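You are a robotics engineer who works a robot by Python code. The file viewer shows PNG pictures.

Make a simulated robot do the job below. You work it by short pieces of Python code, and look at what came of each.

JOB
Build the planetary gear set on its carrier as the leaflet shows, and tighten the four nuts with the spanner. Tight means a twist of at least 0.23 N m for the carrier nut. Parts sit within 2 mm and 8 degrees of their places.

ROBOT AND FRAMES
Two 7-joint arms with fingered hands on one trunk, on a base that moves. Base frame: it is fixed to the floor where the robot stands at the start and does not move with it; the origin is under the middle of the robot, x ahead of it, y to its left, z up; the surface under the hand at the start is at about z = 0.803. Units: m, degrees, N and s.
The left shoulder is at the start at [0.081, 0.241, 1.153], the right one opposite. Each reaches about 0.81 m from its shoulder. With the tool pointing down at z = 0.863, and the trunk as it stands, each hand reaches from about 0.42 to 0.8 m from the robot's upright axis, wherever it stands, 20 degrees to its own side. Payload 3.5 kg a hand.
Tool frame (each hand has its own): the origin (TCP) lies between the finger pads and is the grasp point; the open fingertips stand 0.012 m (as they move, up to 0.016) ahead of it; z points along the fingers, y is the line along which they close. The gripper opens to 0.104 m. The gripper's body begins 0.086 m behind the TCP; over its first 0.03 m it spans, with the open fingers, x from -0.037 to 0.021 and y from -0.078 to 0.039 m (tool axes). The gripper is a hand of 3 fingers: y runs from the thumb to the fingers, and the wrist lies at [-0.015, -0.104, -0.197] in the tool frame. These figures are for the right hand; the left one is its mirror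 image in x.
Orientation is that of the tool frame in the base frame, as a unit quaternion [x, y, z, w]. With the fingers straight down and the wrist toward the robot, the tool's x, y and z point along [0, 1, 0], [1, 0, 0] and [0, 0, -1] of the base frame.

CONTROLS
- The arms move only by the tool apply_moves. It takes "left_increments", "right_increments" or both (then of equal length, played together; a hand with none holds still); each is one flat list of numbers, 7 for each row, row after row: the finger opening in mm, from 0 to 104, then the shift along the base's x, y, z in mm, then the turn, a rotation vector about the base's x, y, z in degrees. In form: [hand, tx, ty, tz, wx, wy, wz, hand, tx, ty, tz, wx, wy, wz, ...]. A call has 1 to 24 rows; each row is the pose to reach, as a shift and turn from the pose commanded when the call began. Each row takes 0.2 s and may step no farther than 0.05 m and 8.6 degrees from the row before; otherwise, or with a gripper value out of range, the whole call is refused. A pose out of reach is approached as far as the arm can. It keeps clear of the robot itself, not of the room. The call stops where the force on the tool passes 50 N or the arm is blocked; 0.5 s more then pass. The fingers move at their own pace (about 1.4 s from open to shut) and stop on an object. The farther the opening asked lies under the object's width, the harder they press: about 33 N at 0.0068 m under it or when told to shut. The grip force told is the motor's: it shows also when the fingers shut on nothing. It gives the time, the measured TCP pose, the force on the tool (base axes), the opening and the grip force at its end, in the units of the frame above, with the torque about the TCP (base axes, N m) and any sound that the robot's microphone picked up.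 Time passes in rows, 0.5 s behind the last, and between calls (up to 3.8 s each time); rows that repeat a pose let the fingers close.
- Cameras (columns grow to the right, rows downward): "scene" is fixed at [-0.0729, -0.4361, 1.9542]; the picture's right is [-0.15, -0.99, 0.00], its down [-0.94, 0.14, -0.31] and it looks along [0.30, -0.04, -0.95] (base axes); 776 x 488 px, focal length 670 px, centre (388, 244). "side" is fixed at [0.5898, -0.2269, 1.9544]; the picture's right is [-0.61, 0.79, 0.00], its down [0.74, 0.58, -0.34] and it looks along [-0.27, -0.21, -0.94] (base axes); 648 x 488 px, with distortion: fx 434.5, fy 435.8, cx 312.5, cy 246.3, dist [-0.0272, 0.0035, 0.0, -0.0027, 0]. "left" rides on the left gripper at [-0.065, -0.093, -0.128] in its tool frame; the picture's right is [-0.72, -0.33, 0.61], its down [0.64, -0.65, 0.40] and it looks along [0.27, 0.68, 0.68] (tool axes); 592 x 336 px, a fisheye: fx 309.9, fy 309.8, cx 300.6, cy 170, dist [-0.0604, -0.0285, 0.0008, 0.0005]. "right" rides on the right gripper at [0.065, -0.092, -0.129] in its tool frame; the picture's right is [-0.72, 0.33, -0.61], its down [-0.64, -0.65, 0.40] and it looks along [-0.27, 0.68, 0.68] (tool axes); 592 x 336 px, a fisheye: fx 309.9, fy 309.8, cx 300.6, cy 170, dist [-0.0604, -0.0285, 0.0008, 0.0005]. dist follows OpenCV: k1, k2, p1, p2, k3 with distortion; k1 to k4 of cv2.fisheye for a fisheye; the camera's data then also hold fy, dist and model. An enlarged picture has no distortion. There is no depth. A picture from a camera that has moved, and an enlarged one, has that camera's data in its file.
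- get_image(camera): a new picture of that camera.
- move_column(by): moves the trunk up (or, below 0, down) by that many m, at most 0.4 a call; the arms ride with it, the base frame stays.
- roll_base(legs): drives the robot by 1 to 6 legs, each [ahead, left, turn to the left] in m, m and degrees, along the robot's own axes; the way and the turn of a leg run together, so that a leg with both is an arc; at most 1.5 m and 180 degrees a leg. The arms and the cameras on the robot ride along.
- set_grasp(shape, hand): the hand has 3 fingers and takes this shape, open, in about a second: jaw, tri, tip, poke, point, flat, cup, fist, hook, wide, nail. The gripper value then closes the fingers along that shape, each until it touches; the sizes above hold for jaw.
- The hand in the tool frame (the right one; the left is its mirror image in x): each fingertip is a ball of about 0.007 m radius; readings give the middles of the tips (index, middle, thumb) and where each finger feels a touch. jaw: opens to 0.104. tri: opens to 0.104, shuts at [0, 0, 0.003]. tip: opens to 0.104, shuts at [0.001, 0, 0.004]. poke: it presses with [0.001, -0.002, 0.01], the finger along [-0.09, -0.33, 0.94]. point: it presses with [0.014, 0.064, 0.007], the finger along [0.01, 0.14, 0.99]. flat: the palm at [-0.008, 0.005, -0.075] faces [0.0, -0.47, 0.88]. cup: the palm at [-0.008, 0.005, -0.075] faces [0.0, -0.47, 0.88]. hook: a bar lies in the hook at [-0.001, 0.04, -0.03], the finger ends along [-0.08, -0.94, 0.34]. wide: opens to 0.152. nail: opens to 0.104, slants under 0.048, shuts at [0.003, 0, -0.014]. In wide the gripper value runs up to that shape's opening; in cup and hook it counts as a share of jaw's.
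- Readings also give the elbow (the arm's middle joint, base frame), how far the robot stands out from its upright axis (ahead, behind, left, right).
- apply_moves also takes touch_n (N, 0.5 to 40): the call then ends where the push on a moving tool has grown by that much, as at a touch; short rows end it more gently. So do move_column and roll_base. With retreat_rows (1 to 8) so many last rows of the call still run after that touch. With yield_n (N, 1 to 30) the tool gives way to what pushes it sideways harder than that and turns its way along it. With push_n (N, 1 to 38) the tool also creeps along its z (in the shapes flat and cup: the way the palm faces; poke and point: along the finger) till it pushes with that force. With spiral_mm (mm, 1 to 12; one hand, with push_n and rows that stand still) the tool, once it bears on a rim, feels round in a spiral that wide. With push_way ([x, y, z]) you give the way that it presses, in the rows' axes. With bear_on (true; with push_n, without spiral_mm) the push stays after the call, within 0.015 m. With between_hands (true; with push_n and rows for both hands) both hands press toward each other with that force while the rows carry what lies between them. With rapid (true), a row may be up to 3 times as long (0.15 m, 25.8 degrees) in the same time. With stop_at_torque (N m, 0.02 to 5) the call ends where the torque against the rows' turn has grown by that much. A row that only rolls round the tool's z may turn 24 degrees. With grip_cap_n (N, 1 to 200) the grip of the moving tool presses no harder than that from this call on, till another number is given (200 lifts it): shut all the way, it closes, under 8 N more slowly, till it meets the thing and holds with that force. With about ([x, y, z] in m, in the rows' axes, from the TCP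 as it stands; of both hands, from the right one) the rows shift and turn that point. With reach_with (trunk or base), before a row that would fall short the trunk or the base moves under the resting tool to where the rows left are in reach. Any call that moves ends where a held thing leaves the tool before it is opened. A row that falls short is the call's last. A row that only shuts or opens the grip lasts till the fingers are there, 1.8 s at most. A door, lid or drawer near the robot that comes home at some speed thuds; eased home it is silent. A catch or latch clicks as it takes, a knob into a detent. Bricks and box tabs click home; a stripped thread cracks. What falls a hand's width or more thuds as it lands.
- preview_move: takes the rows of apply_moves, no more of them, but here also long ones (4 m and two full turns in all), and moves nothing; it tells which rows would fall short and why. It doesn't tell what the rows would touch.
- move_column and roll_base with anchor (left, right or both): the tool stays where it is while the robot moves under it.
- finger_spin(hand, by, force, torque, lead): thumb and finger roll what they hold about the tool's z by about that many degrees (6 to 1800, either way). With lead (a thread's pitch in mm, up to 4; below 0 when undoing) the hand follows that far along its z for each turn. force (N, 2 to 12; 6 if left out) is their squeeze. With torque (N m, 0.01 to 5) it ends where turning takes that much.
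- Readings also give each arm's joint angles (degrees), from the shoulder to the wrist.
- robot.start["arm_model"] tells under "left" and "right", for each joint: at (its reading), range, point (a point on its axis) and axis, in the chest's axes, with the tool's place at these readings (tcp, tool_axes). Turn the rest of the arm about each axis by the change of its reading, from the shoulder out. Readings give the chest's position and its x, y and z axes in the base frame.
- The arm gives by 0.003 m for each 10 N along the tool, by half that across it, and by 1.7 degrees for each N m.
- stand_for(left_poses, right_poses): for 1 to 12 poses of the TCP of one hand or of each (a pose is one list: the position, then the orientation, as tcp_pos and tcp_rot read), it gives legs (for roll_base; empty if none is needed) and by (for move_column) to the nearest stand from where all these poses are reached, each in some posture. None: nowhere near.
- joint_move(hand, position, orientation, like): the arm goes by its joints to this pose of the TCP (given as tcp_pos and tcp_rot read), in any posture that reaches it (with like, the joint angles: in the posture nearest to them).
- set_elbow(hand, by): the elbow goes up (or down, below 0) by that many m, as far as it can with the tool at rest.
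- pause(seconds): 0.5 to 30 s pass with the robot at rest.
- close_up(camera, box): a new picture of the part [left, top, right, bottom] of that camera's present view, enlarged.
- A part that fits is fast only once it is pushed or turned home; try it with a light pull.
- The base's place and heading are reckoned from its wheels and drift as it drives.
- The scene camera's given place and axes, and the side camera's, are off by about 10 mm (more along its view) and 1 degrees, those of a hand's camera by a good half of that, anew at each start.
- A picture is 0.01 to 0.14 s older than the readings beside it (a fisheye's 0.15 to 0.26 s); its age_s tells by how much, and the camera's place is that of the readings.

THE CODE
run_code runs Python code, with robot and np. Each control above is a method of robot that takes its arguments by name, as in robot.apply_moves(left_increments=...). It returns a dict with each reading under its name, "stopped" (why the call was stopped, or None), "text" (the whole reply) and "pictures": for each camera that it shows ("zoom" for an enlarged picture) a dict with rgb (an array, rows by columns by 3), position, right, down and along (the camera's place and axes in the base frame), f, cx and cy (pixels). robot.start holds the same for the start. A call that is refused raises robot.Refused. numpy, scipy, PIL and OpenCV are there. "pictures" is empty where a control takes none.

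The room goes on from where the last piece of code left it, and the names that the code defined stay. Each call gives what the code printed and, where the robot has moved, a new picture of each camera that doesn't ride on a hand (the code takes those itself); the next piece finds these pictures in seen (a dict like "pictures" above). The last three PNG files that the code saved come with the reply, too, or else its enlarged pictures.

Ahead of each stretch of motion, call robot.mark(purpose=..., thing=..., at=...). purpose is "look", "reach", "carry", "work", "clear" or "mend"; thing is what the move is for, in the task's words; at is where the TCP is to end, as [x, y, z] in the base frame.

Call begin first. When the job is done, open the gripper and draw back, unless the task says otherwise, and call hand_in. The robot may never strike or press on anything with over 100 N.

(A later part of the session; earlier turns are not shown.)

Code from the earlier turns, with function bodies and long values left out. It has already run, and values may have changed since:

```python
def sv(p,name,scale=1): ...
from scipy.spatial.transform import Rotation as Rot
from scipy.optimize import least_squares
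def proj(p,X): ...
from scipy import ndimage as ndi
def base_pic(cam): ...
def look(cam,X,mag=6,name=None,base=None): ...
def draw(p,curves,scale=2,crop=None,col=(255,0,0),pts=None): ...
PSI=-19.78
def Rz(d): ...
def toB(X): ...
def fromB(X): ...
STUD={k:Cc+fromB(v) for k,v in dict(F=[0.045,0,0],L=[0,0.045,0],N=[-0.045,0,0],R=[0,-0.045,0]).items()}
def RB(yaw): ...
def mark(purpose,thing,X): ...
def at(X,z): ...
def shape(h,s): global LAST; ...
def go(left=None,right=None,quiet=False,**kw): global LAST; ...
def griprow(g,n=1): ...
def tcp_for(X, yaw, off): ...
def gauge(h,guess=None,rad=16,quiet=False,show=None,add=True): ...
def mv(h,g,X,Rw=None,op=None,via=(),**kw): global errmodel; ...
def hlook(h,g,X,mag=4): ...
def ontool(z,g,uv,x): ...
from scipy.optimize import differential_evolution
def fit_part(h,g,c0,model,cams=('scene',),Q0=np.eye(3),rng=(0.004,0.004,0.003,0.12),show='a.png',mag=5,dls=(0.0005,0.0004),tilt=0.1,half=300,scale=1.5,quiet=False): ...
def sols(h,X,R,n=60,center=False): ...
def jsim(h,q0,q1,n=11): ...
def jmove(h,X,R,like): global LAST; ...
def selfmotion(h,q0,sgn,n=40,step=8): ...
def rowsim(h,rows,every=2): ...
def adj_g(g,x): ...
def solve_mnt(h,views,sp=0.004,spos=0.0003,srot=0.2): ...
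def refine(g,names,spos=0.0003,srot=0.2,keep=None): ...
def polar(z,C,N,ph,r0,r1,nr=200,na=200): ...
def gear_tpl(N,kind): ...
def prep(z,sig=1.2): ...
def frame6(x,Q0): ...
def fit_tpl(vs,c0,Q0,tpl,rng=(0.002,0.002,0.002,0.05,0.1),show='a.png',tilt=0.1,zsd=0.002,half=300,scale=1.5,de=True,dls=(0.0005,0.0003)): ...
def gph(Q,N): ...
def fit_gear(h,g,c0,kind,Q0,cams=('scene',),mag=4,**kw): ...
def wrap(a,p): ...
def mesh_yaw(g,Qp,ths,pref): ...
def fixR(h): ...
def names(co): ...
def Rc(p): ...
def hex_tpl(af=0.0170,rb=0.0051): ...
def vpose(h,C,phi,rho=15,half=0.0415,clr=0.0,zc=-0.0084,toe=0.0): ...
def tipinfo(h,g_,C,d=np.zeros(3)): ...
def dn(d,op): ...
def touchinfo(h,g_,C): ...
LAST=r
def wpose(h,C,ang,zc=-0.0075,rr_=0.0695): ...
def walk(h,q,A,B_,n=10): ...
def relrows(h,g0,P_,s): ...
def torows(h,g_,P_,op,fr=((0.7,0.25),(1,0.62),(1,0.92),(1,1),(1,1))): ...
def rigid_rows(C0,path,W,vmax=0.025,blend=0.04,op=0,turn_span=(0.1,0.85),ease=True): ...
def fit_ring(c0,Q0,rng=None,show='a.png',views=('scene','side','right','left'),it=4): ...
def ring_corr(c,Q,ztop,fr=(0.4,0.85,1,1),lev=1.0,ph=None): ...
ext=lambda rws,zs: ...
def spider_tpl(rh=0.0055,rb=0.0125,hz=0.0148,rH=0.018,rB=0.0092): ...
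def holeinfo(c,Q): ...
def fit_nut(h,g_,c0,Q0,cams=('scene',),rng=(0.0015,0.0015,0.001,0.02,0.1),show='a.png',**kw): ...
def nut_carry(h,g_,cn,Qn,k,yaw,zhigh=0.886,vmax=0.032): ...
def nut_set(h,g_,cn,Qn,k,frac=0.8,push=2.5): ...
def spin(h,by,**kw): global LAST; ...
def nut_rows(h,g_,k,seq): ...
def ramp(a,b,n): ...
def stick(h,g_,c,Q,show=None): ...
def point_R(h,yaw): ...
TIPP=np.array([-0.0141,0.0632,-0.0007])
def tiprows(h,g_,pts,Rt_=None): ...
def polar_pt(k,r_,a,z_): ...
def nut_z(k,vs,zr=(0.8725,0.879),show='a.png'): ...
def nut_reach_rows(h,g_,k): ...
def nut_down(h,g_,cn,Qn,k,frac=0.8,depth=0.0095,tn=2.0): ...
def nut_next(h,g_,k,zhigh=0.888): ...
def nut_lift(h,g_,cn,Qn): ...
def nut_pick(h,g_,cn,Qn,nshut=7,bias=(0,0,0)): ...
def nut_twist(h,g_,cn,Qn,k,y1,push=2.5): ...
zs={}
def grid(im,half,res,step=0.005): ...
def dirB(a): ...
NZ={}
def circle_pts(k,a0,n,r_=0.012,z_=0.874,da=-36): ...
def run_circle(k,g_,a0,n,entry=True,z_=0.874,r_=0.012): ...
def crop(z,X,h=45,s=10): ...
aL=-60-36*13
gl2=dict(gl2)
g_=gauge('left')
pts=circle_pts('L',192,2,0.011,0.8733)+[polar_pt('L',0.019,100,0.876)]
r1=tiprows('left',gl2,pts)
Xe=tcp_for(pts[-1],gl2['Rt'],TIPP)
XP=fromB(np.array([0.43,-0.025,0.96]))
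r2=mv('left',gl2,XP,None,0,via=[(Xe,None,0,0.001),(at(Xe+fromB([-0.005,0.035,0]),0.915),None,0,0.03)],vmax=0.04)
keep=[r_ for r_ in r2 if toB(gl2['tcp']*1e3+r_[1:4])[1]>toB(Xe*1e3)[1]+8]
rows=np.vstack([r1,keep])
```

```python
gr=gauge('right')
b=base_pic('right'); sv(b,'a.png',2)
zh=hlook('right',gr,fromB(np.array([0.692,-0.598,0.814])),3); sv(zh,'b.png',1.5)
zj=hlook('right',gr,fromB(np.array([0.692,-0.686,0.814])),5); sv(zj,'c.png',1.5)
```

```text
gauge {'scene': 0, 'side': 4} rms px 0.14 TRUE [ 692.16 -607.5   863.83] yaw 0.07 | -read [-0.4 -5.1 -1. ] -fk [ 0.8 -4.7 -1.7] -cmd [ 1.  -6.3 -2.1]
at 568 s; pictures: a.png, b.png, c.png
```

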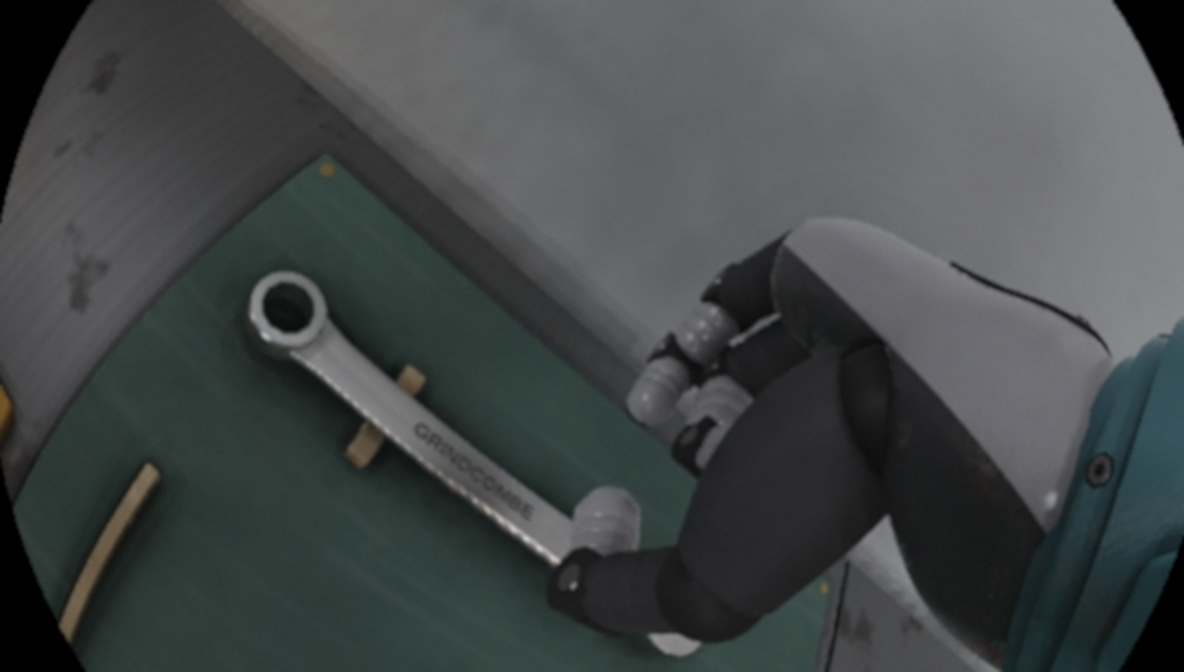

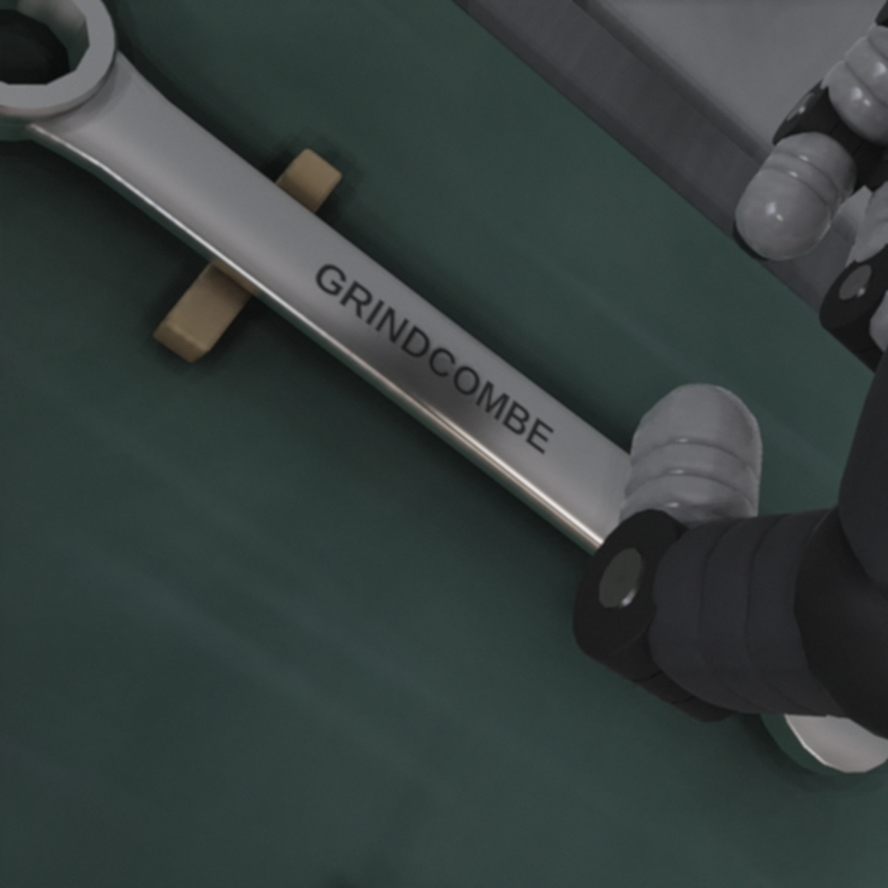

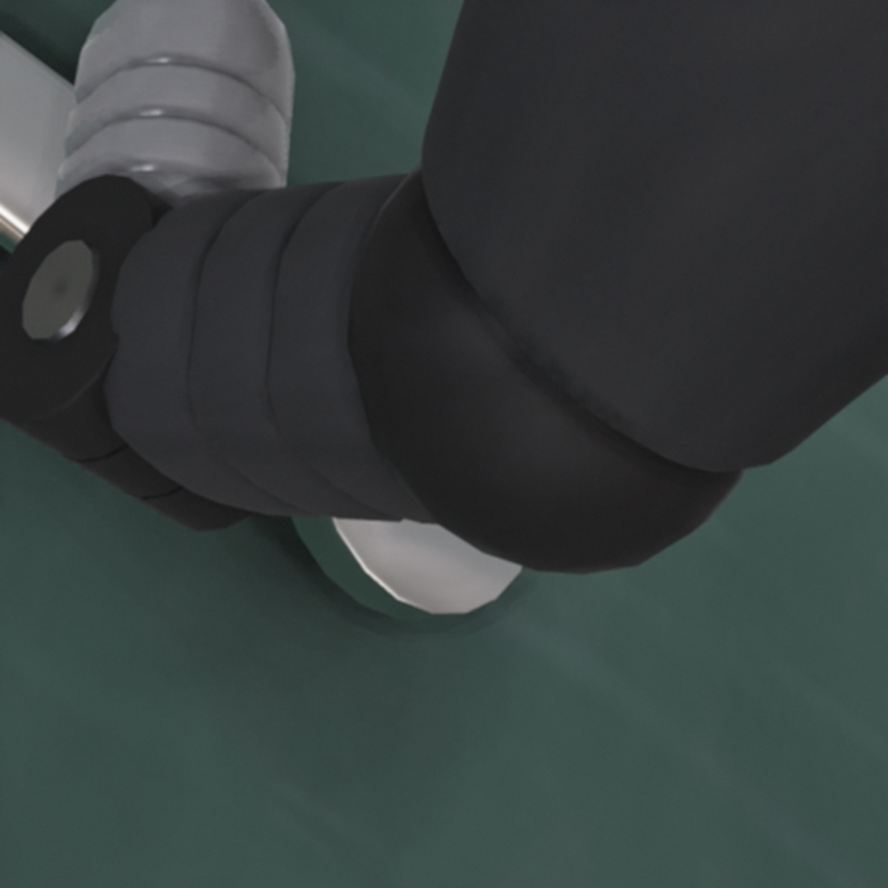

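```python
def mkspan(L=0.1845,hj=0.0035,hr=0.00575,gap=0.0172,ang=14.8):
    a=np.array([-np.cos(np.radians(ang)),-np.sin(np.radians(ang)),0]); n=np.array([-a[1],a[0],0]); P=[];T=[]
    def seg(p,q,m):
        for t in np.linspace(0.1,0.9,m): P.append(p+(q-p)*t); T.append((q-p)/np.linalg.norm(q-p))
    zj=np.array([0,0,hj])
    for s in(1,-1):
        seg(zj-0.0049*a+s*gap/2*n,zj+0.0132*a+s*gap/2*n,14); seg(zj-0.0049*a+s*gap/2*n,zj-0.0088*a+s*0.0018*n,6)
    for t in np.r_[np.arange(50,130,4.),np.arange(-130,-50,4.)]:
        c,s=np.cos(np.radians(t)),np.sin(np.radians(t)); P.append(zj-0.002*a+0.0189*(c*a+s*n)); T.append(-s*a+c*n)
    nj=len(P); C=np.array([L,0,hr])
    for i in range(12):
        e=lambda t:np.array([np.cos(np.radians(t)),np.sin(np.radians(t)),0])
        for t in(0.3,0.5,0.7):
            p,q=C+0.0096*e(30*i),C+0.0096*e(30*i+30); P.append(p+(q-p)*t); T.append((q-p)/np.linalg.norm(q-p))
    for t in np.arange(0,360,10.): P.append(C+0.0132*e(t)); T.append(e(t+90))
    return np.array(P),np.array(T),nj,a
SP,ST,nj,JA=mkspan()
def fit_span(vs,c0,Q0,rng=(0.002,0.002,0.002,0.03,0.02),tilt=0.05,zsd=0.003,de=True,show='a.png',dls=(0.0006,0.0003)):
    """vs: list of (picture, 'jaw'|'ring'); the pose turns about the grip's middle"""
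    M=np.array([0.09,0,0]); ids=[np.arange(nj) if w=='jaw' else np.arange(nj,len(SP)) for z,w in vs]; vz=[z for z,w in vs]
    G=[prep(z,1.5) for z in vz]; G1=[prep(z,0.8) for z in vz]; m0=c0+Q0@M
    def uvn(z,I,x):
        Q=frame6(x,Q0); X=(SP[I]-M)@Q.T+m0+x[:3]; uv=proj(z,X); t=proj(z,X+1e-4*ST[I]@Q.T)-uv; t/=np.linalg.norm(t,axis=1)[:,None]; return uv,np.c_[-t[:,1],t[:,0]]
    def sc(x):
        s=0
        for z,I,(gx,gy) in zip(vz,ids,G):
            uv,n=uvn(z,I,x); H,W=gx.shape[:2]; i=np.clip(np.round(uv).astype(int),0,[W-1,H-1]); a=gx[i[:,1],i[:,0]]; b=gy[i[:,1],i[:,0]]
            s+=np.mean(np.minimum(np.maximum(np.linalg.norm(a*n[:,:1]+b*n[:,1:],axis=1)-1.2*np.linalg.norm(a*n[:,1:]-b*n[:,:1],axis=1),0),15))
        return -s
    x=np.zeros(6)
    if de: x=differential_evolution(sc,[(-rng[0],rng[0]),(-rng[1],rng[1]),(-rng[2],rng[2]),(-rng[3],rng[3]),(-rng[3],rng[3]),(-rng[4],rng[4])],popsize=14,maxiter=90,seed=1,polish=False,tol=1e-3,x0=np.zeros(6)).x
    for dl in dls:
        E=[]
        for z,I,(gx,gy) in zip(vz,ids,G1):
            uv,n=uvn(z,I,x); k=z['f']/np.linalg.norm(np.array(z['position'])-m0); w=max(dl*k,1.5); t=np.linspace(-w,w,21); pts=uv[:,None]+t[None,:,None]*n[:,None]
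            sm=lambda A:np.stack([ndi.map_coordinates(A[...,c],[pts[...,1],pts[...,0]],order=1,mode='constant') for c in range(3)],-1)
            a,b=sm(gx),sm(gy); gn=np.linalg.norm(a*n[:,None,:1]+b*n[:,None,1:],axis=2); gt=np.linalg.norm(a*n[:,None,1:]-b*n[:,None,:1],axis=2)
            j=gn.argmax(1); II=np.arange(len(j)); ok=(j>0)&(j<20)&(gn[II,j]>1.5)&(gn[II,j]>1.8*gt[II,j]); jj=np.clip(j,1,19)
            den=gn[II,jj-1]-2*gn[II,jj]+gn[II,jj+1]; o=np.where(den<0,0.5*(gn[II,jj-1]-gn[II,jj+1])/np.minimum(den,-1e-9),0)
            E.append((z,I,ok,uv+(t[jj]+o*(t[1]-t[0]))[:,None]*n,n,k))
        def f_(y): return np.r_[np.concatenate([np.sum((uvn(z,I,y)[0]-e)*n,1)[ok]/k/0.00015 for z,I,ok,e,n,k in E]),y[:2]/0.003,y[2]/zsd,y[3:5]/tilt]
        def loss(s):
            rho=np.array([1.44*np.log1p(s/1.44),1/(1+s/1.44),-1/1.44/(1+s/1.44)**2]); rho[0,-5:]=s[-5:]; rho[1,-5:]=1; rho[2,-5:]=0; return rho
        x=least_squares(f_,x,x_scale=[1e-3]*3+[0.02]*3,loss=loss).x
    Q=frame6(x,Q0); c=m0+x[:3]-Q@M; rr_=np.abs(f_(x)[:-5])
    if show:
        ims=[]
        for z,I in zip(vz,ids):
            X=SP[I]@Q.T+c; k=z['f']/np.linalg.norm(np.array(z['position'])-X.mean(0)); ims.append(draw(z,[X],7500/k,(X.mean(0),190)))
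        sv(np.hstack(ims),show)
    ex=toB(Q[:,0]); ey=toB(Q[:,1])
    print(' span jaw B',np.round(toB(c)*1e3,2),'ring',np.round(toB(c+Q@[0.1845,0,0])*1e3,1),f'theta {np.degrees(np.arctan2(ex[1],ex[0]))%360:.2f} pitch {np.degrees(ex[2]):.2f} roll {np.degrees(ey[2]):.2f}',[int(e[2].sum()) for e in E],round(float(np.median(rr_))*0.15,3))
    return c,Q
SC0,SQ0=fit_span([(zs['scene','jaw'],'jaw'),(zs['side','jaw'],'jaw'),(zs['scene','ring'],'ring'),(zs['side','ring'],'ring')],fromB(np.array([0.6928,-0.6878,0.814])),Rz(PSI+90),tilt=0.01)
zr_=hlook('right',gr,SC0+SQ0@[0.1845,0,0.005],5)
_=fit_span([(zr_,'ring'),(zs['scene','ring'],'ring'),(zs['side','ring'],'ring')],SC0,SQ0,tilt=0.002,show='b.png',rng=(0.003,0.003,0.003,0.001,0.001))
```

```text
span jaw B [ 692.76 -687.86  813.99] ring [ 692.3 -503.4  814.2] theta 90.13 pitch 0.07 roll 0.07 [80, 78, 68, 68] 0.112
 span jaw B [ 691.54 -687.21  815.69] ring [ 692.3 -502.7  815.9] theta 89.76 pitch 0.06 roll 0.03 [35, 22, 68] 0.149
at 568 s; pictures: a.png, b.png
```

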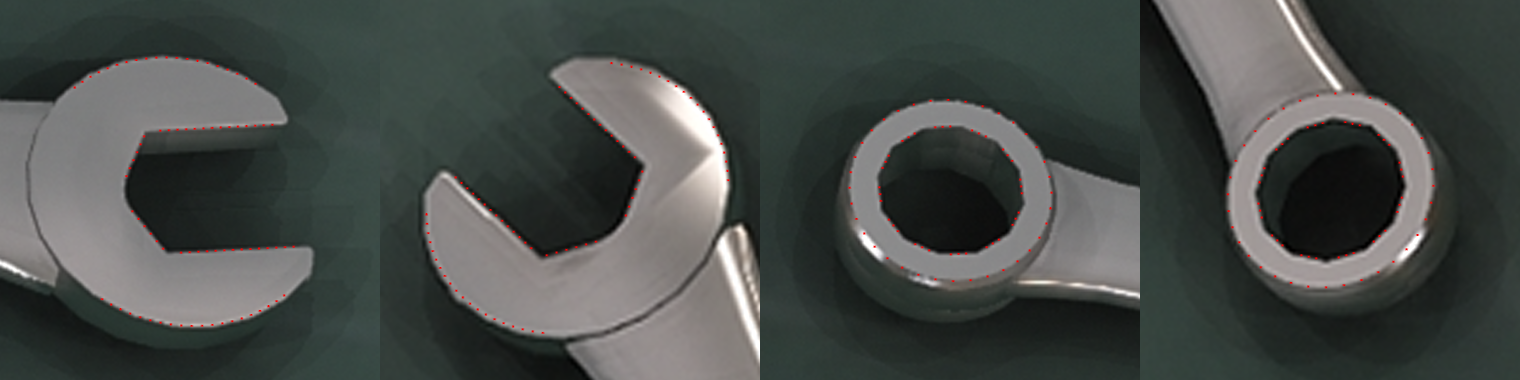

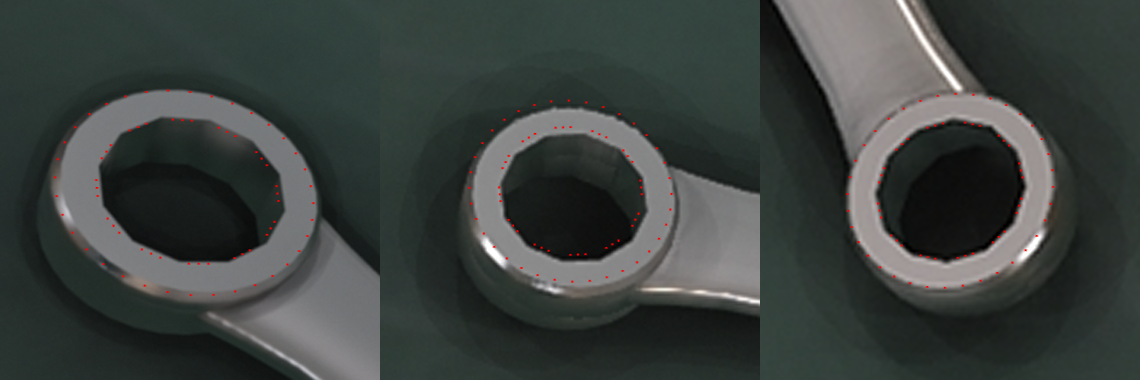

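```python
XG=SC0+SQ0@np.array([0.0905,0,0]); print(np.round(toB(XG)*1e3,1))
mark('reach','spanner',at(XG,0.8178))
shape('right','jaw')
g_=dict(gr); g_['tcp']=gr['tcp']-[0,0,0.0015]
d=(at(XG,0.826)-g_['tcp'])*1e3
rows=[[op,d[0]*a,d[1]*a,d[2]*b,0,0,0] for op,a,b in((70,0.35,0.15),(45,0.75,0.45),(38,1,0.75),(38,1,0.94),(38,1,1))]
go(right=rows); gr=gauge('right'); print(LAST['right_fingertips'])
```

```text
(g, names, spos=0.0003, srot=0.2, keep=None)
[ 692.5 -597.4  814.1]
right t=568.4 B=[ 692.3 -607.9  861.2] yaw=0.1 tilt=[0.  0.7] F=[ 0.8  0.3 -0.4] T=[0.04 0.03 0.01] open=94.6 gf=0.0 q=[65.9, 27.2, -43.4, 69.2, 35.1, -70.1, 26.7]
[[0.0048, 0.0572, 0.0024], [-0.0109, 0.0565, 0.0042], [0.0014, -0.0582, 0.0016]]
  read-cmd [ 1.2 -0.8 -2.5]
right t=570.2 B=[ 692.4 -597.4  823.5] yaw=0.1 tilt=[0.  0.7] F=[-0.1 -0.  -0.4] T=[0.01 0.03 0.01] open=38.7 gf=0.0 q=[63.4, 24.9, -44.4, 65.7, 32.6, -65.4, 27.4]
  > right joints allow a turn about the tool's z of: [70.0, -50.0]
 gauge {'scene': 0, 'side': 4} rms px 0.16 TRUE [ 692.57 -597.89  825.21] yaw 0.06 | -read [-0.2 -6.1 -1.9] -fk [ 0.4 -5.5 -3.2] -cmd [ 1.  -6.9 -4.4]
[[0.0061, 0.027, 0.0041], [-0.0117, 0.0267, 0.004], [-0.0005, -0.0273, 0.003]]
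at 570 s; pictures: scene, side, 2118_zoom.png, 2119_zoom.png
```

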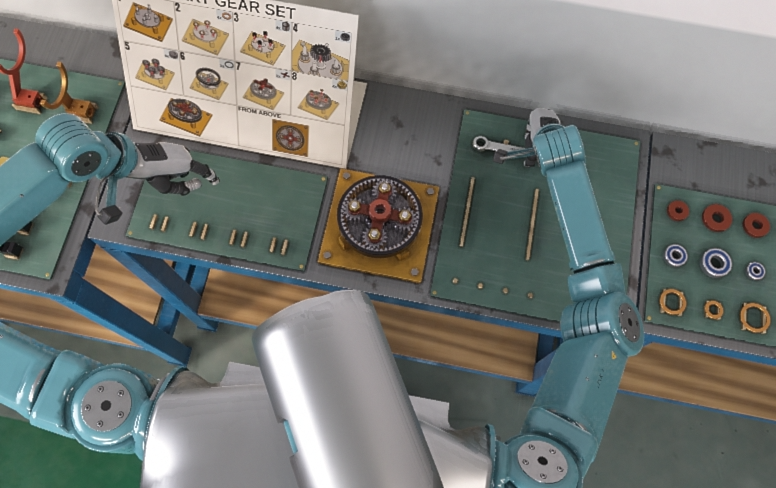

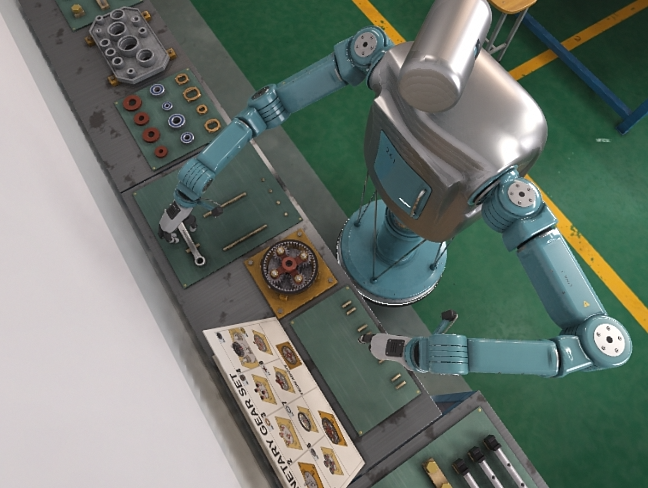

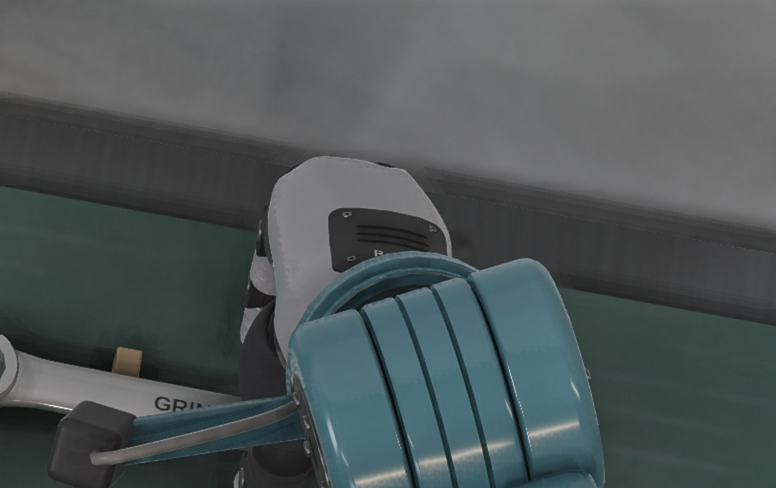

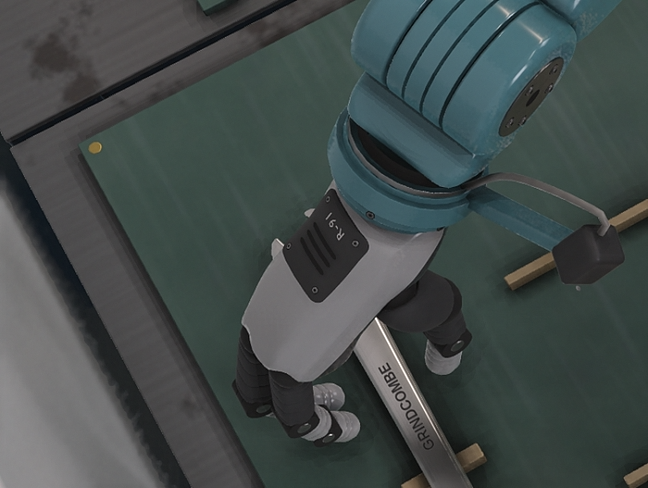

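```python
def fix_by_ring(g_,c,Q):
    Xr=c+Q@[0.1845,0,0.00575]; z=hlook('right',g_,Xr,5)
    c2,Q2=fit_span([(z,'ring')],c,Q,tilt=0.002,rng=(0.003,0.003,0.001,0.001,0.001),zsd=0.002,show='b.png')
    Xa=c2+Q2@[0.1845,0,0.00575]; pc=np.array(z['position']); b=(Xa-pc)/np.linalg.norm(Xa-pc)
    M_=g_['tcp']+g_['Rt']@np.array([0,-0.02,-0.12]); s_=M_-np.array(zs['side','mid']['position']); s_/=np.linalg.norm(s_)
    Pp=np.eye(3)-np.outer(b,b); Ps=np.eye(3)-np.outer(s_,s_)
    A=np.vstack([Pp/0.0003,Ps/0.0002,s_[None]/0.003]); y=np.r_[Pp@(Xr-Xa)/0.0003,np.zeros(4)]
    d=np.linalg.lstsq(A,y,rcond=None)[0]; print('shift',np.round(toB(d)*1e3,2),'res',np.round((A@d-y)[:3]*0.3,2))
    g2=dict(g_); g2['tcp']=g_['tcp']+d; print(np.round(toB(g2['tcp'])*1e3,2)); return g2
gr2=fix_by_ring(gr,SC0,SQ0)
zh=hlook('right',gr2,XG,3); 
t=gr2['tcp']+np.array(LAST['right_fingertips'])@gr2['Rt'].T; print(np.round([toB(a_)*1e3 for a_ in t],1))
hl=[SC0+SQ0@np.array([x_,y_,z_]) for x_ in np.arange(0.05,0.14,0.004) for y_,z_ in((0.009,0.003),(-0.009,0.003),(0.009,-0.003))]
sv(draw(zh,[np.array(hl),t],1.6),'a.png')
```

```text
span jaw B [ 693.07 -687.79  813.96] ring [ 692.8 -503.3  814.1] theta 90.08 pitch 0.06 roll 0.17 [72] 0.103
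shift [-0.05 -0.11 -0.32] res [ 0.09 -0.16  0.07]
[ 692.52 -598.    824.9 ]
[[ 719.5 -591.9  820.6]
 [ 719.2 -609.7  820.7]
 [ 665.2 -598.5  822.1]]
at 570 s; pictures: b.png, a.png
```

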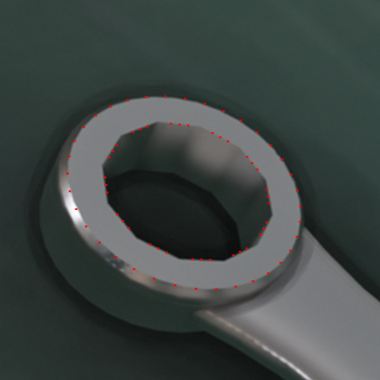

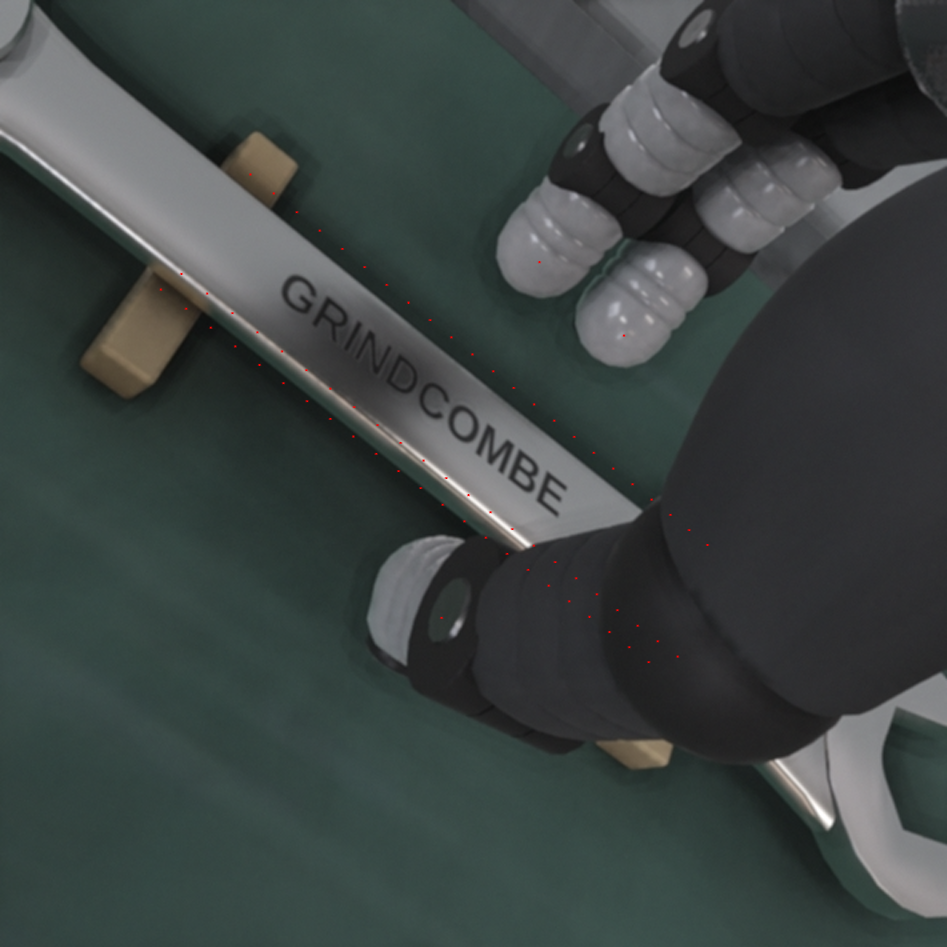

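```python
Rt_=Rot.from_rotvec(np.radians(fromB(np.array([0,-2.2,0])))).as_matrix()@RB(0.13)
Tg=tcp_for(at(XG,0.8139),Rt_,np.array([0,-0.0003,0.0035])); d=(Tg-gr2['tcp'])*1e3; w=np.degrees(Rot.from_matrix(Rt_@gr2['Rt'].T).as_rotvec())
print(np.round(toB(d),1),np.round(toB(w),1))
go(right=[[28,*(d*0.55),*(w*0.6)],[28,*(d*0.93),*w],[28,*d,*w],[28,*d,*w]])
gr=gauge('right'); gr2=fix_by_ring(gr,SC0,SQ0)
t=gr2['tcp']+np.array(LAST['right_fingertips'])@gr2['Rt'].T; print(np.round([toB(a_)*1e3 for a_ in t],1))
zh=hlook('right',gr2,XG,4); sv(draw(zh,[t],1.6),'a.png')
```

```text
[ 0.2  0.6 -7.5] [-0.  -2.6  0.1]
  read-cmd [ 0.7  0.1 -0.6]
right t=571.2 B=[ 692.1 -595.9  817.9] yaw=0.1 tilt=[-0.  -2.2] F=[-0.6  0.3  0.5] T=[-0.01  0.03  0.01] open=27.5 gf=0.1 q=[61.7, 26.5, -46.3, 68.7, 30.9, -62.3, 30.8]
  > right joints allow a turn about the tool's z of: [70.0, -60.0]
 gauge {'scene': 0, 'side': 4} rms px 0.11 TRUE [ 691.89 -596.27  818.36] yaw 0.07 | -read [-0.5 -6.  -3.1] -fk [-0.4 -5.7 -2.2] -cmd [ 0.2 -5.9 -3.7]
 span jaw B [ 692.74 -687.4   814.31] ring [ 692.5 -502.9  814.5] theta 90.08 pitch 0.06 roll 0.18 [71] 0.092
shift [ 0.03 -0.37 -0.61] res [-0.02  0.05 -0.02]
[ 691.93 -596.64  817.74]
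[[ 712.7 -589.8  814.3]
 [ 714.1 -606.8  814.4]
 [ 670.7 -596.2  813.9]]
at 571 s; pictures: scene, side, b.png, a.png
```

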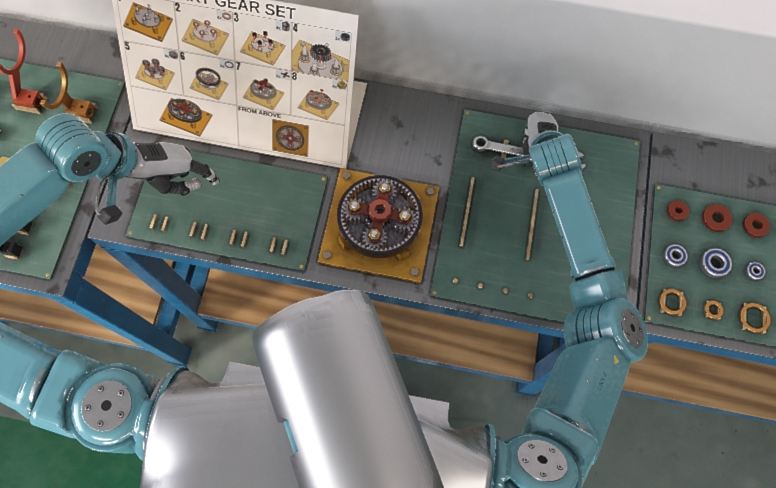

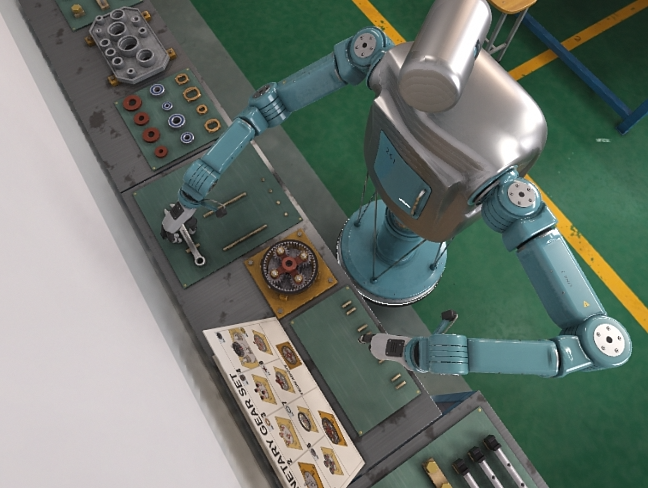

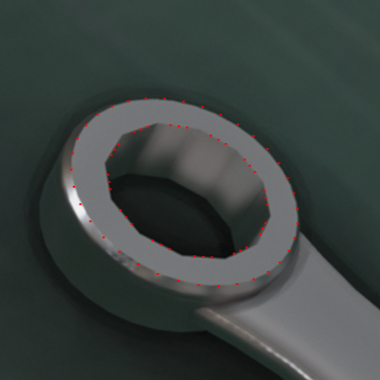

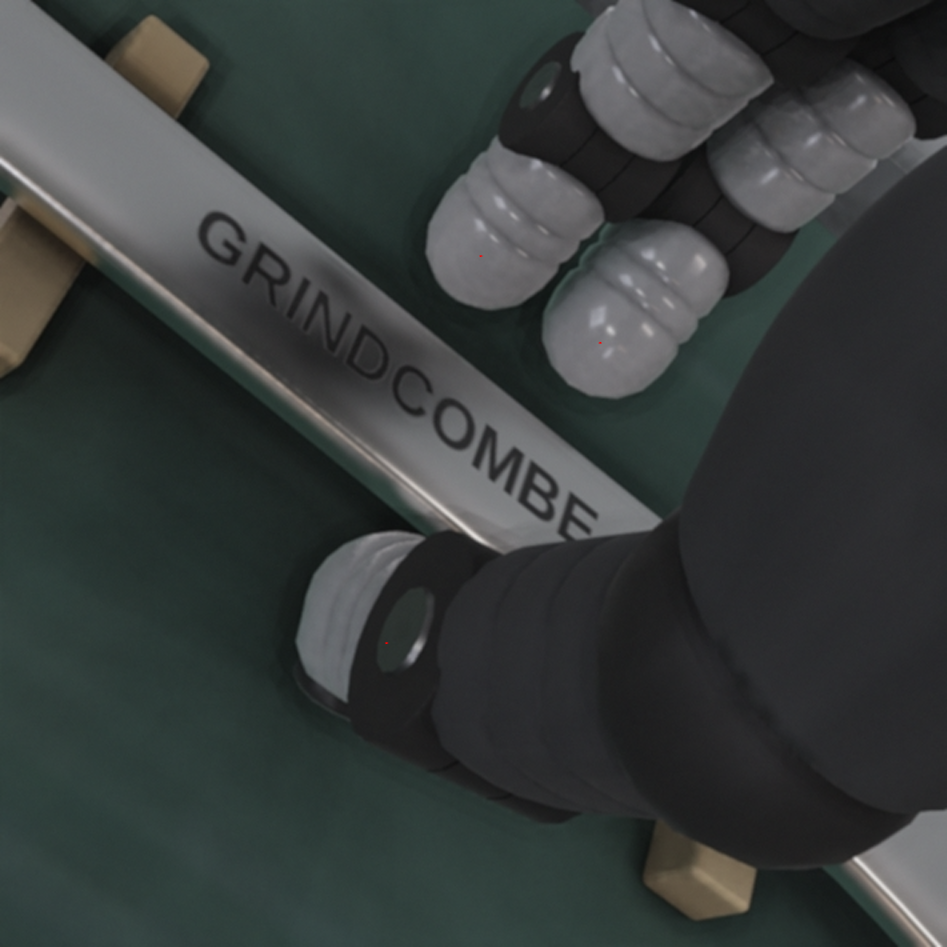

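```python
r=go(right=griprow(0,6),grip_cap_n=14)
gr=gauge('right'); gr['tcp']=gr['tcp']+fromB([0,-0.0003,-0.0005])
t=gr['tcp']+np.array(LAST['right_fingertips'])@gr['Rt'].T; print(np.round([toB(a_)*1e3 for a_ in t],1))
print([None if a_ is None else np.round(toB(gr['tcp']+gr['Rt']@np.array(a_))*1e3,1) for a_ in LAST['right_touch']])
def span_views(g_,c,Q,hand=True):
    vs=[]
    for w_,X in(('jaw',c+Q@[0.003,0,0.003]),('ring',c+Q@[0.1845,0,0.005])):
        for cam in('scene','side'): vs.append((look(cam,X),w_))
    if hand: vs.append((hlook('right',g_,X,5),'ring'))
    return vs
vs=span_views(gr,SC0,SQ0)
sc_,sq_=fit_span(vs[1:],SC0,SQ0,tilt=0.05,show='b.png')
zh=hlook('right',gr,XG,4); sv(draw(zh,[t],1.6),'a.png')
```

```text
read-cmd [ 0.6  0.4 -0.7]
right t=573.4 B=[ 692.  -595.7  817.8] yaw=0.1 tilt=[-0.  -2.2] F=[ 0.1  0.3 -0.1] T=[ 0.02 -0.05  0.01] open=13.4 gf=14.3 q=[61.7, 26.5, -46.3, 68.6, 30.9, -62.3, 30.8]
  > right_touch: [[0.0047, 0.0078, 0.0041], [-0.011, 0.0081, 0.0032], [0.001, -0.0089, 0.0037]]
  > right joints allow a turn about the tool's z of: [70.0, -60.0]
 gauge {'scene': 0, 'side': 4} rms px 0.17 TRUE [ 691.84 -595.86  818.5 ] yaw 0.08 | -read [-0.5 -5.8 -2.9] -fk [-0.5 -4.8 -1.6] -cmd [ 0.1 -5.5 -3.6]
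[[ 704.8 -591.8  814.5]
 [ 704.9 -606.9  814.7]
 [ 677.3 -596.2  814.6]]
[array([ 699.8, -591.4,  814.2]), array([ 700.1, -607.1,  815.1]), array([ 683.1, -595.2,  813.9])]
 span jaw B [ 691.98 -688.1   815.26] ring [ 695.1 -503.6  814.7] theta 89.05 pitch -0.17 roll 1.33 [44, 70, 68, 71] 0.133
at 573 s; pictures: scene, side, b.png, a.png
```

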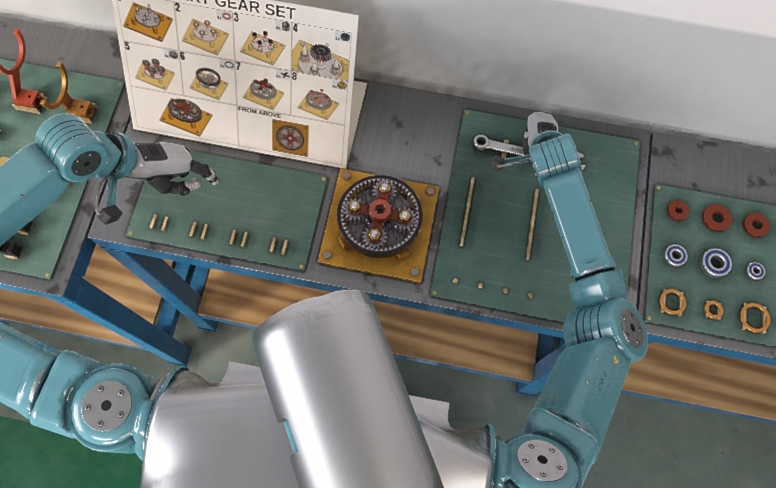

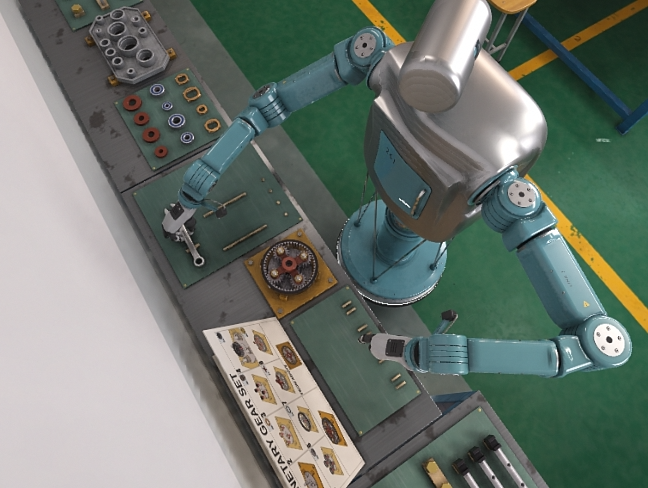

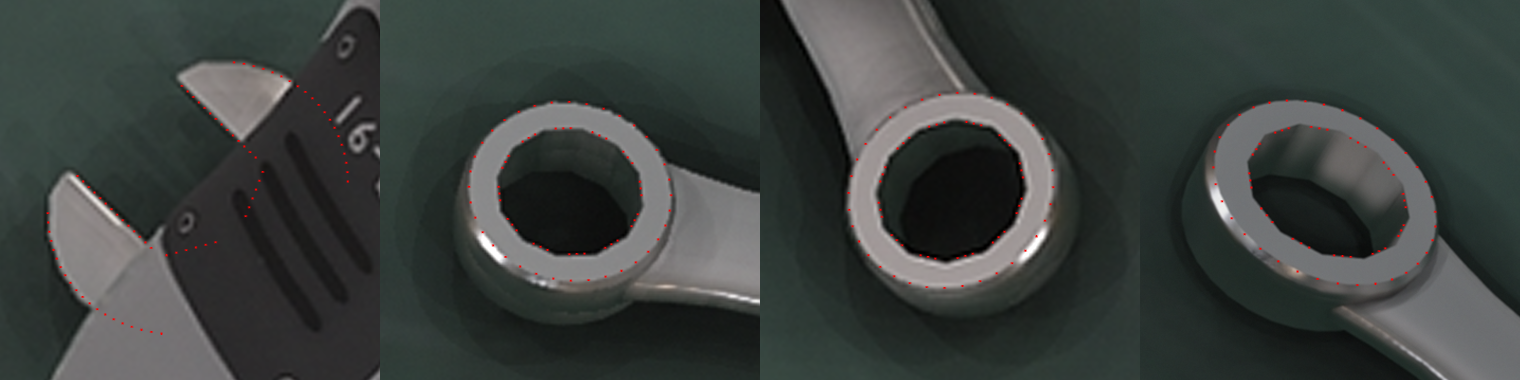

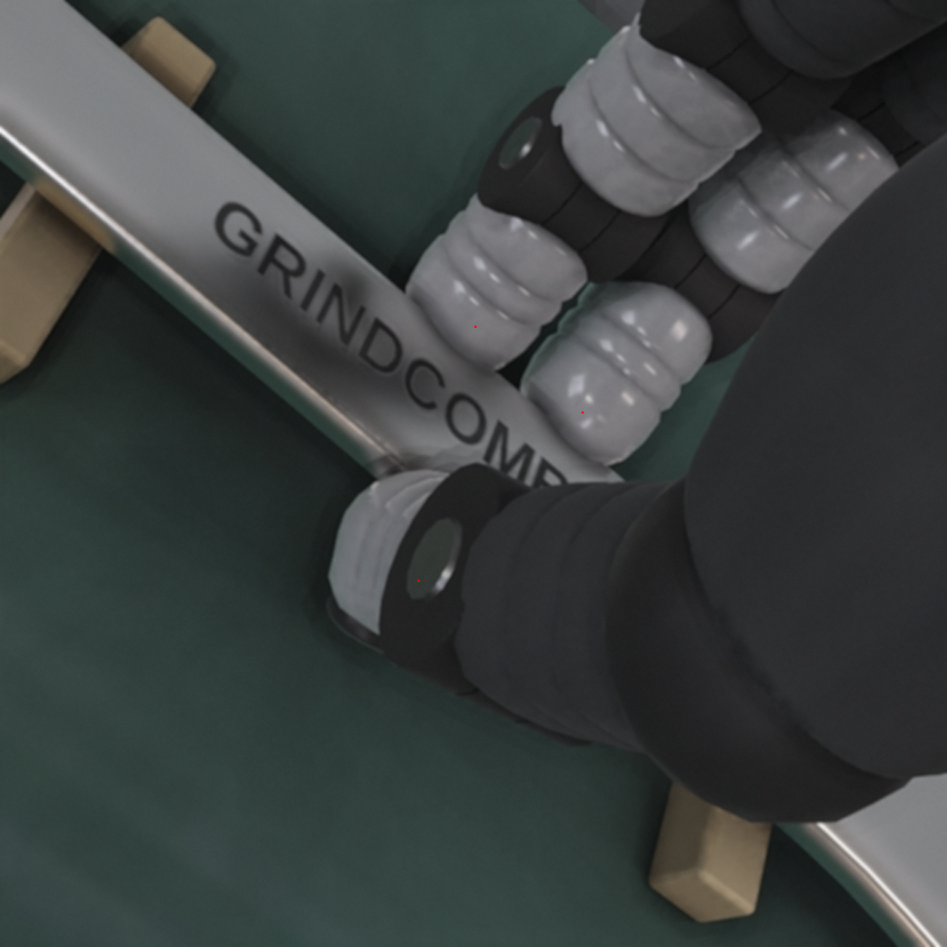

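```python
def inhand(g_,c,Q):
    o=g_['Rt'].T@(c-g_['tcp']); Qh=g_['Rt'].T@Q
    print(' in hand: jaw',np.round(o*1e3,2),'x',np.round(Qh[:,0],4),'y',np.round(Qh[:,1],4)); return o,Qh
SO,SQH=inhand(gr,sc_,sq_)
mark('carry','spanner',gr['tcp']+[0,0,0.022])
go(right=[[0,0,0,z_,0,0,0] for z_ in (3,10,18,22,22,22)])
print(LAST['right_mean force'] if 'right_mean force' in LAST else None)
gr=gauge('right'); gr['tcp']=gr['tcp']+fromB([0,-0.0003,-0.0005])
c0=gr['tcp']+gr['Rt']@SO; Q0=gr['Rt']@SQH
vs=span_views(gr,c0,Q0)
sc_,sq_=fit_span(vs[1:],c0,Q0,rng=(0.002,0.002,0.003,0.08,0.03),tilt=0.1,show='b.png')
SO,SQH=inhand(gr,sc_,sq_)
```

```text
in hand: jaw [-91.94  -0.1    2.78] x [0.9998 0.0179 0.0032] y [ 0.0181 -0.9978 -0.0641]
  read-cmd [ 0.3 -0.9 -1.2]
right t=574.7 B=[ 691.7 -597.   839.3] yaw=0.1 tilt=[-0.  -2.2] F=[-0.3  0.3 -1.2] T=[ 0.01 -0.01 -0.03] open=13.3 gf=13.2 q=[63.1, 27.4, -45.5, 71.1, 31.9, -65.6, 30.6]
  > right_touch: [[0.0052, 0.0077, 0.0035], [-0.0111, 0.0083, 0.0059], [0.0001, -0.0095, 0.0033]]
  > right joints allow a turn about the tool's z of: [70.0, -60.0]
[-0.14, 0.07, -1.43]
 gauge {'scene': 0, 'side': 4} rms px 0.15 TRUE [ 691.67 -597.61  840.27] yaw 0.08 | -read [-0.4 -6.3 -2.6] -fk [-0.3 -5.  -2.8] -cmd [-0.1 -7.2 -3.8]
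 span jaw B [ 692.02 -689.61  831.3 ] ring [ 694.8 -505.4  841. ] theta 89.13 pitch 3.00 roll 2.04 [29, 36, 66, 67] 0.141
 in hand: jaw [-91.7   -0.12   8.5 ] x [ 0.9985  0.0186 -0.0521] y [ 0.0145 -0.997  -0.0765]
at 575 s; pictures: scene, side, b.png
```

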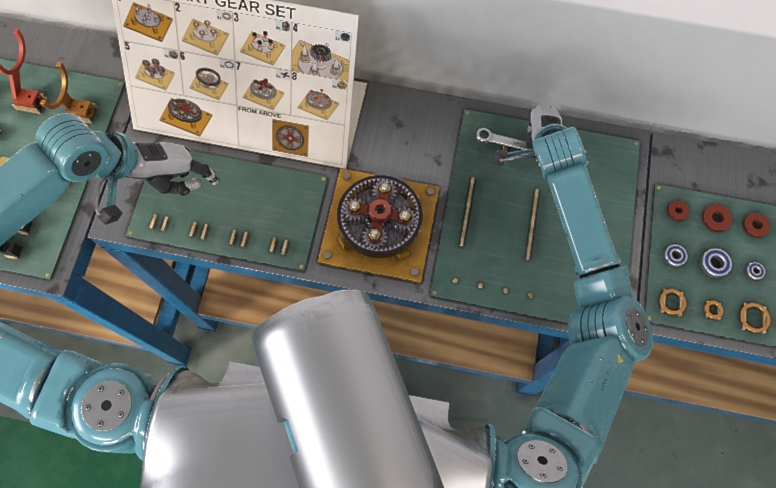

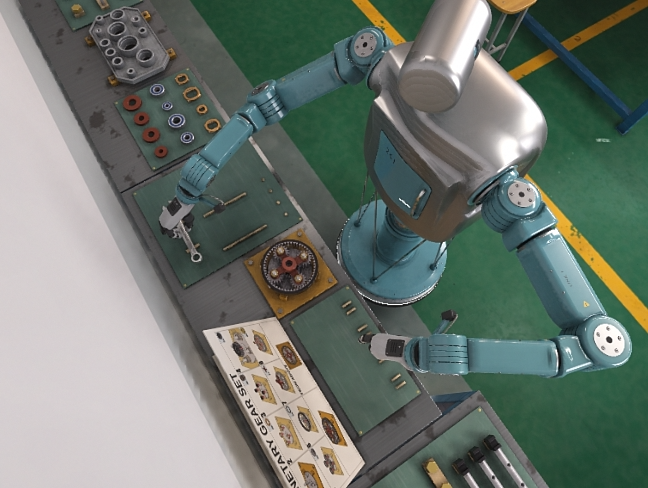

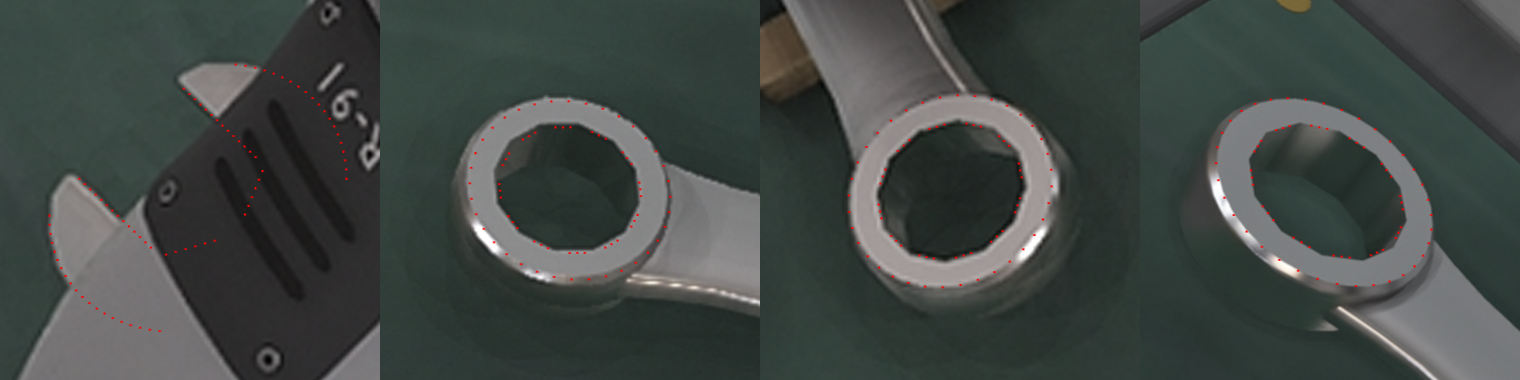

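```python
gr=gauge('right'); gr['tcp']=gr['tcp']+fromB([0,-0.0003,-0.0005])
c0=gr['tcp']+gr['Rt']@SO; Q0=gr['Rt']@SQH
vs=span_views(gr,c0,Q0)
sc_,sq_=fit_span(vs[1:],c0,Q0,rng=(0.002,0.002,0.003,0.08,0.03),tilt=0.1,show='b.png')
_=inhand(gr,sc_,sq_)
zh=hlook('right',gr,gr['tcp'],4); sv(zh,'a.png',1.6)
```

```text
gauge {'scene': 0, 'side': 4} rms px 0.15 TRUE [ 691.67 -597.61  840.27] yaw 0.08 | -read [-0.4 -6.3 -2.6] -fk [-0.3 -5.  -2.8] -cmd [-0.1 -7.2 -3.8]
 span jaw B [ 692.15 -689.65  831.35] ring [ 694.8 -505.4  841. ] theta 89.17 pitch 3.00 roll 1.92 [28, 37, 67, 69] 0.134
 in hand: jaw [-91.73   0.01   8.46] x [ 0.9985  0.0179 -0.052 ] y [ 0.014  -0.9971 -0.0744]
at 575 s; pictures: b.png, a.png
```

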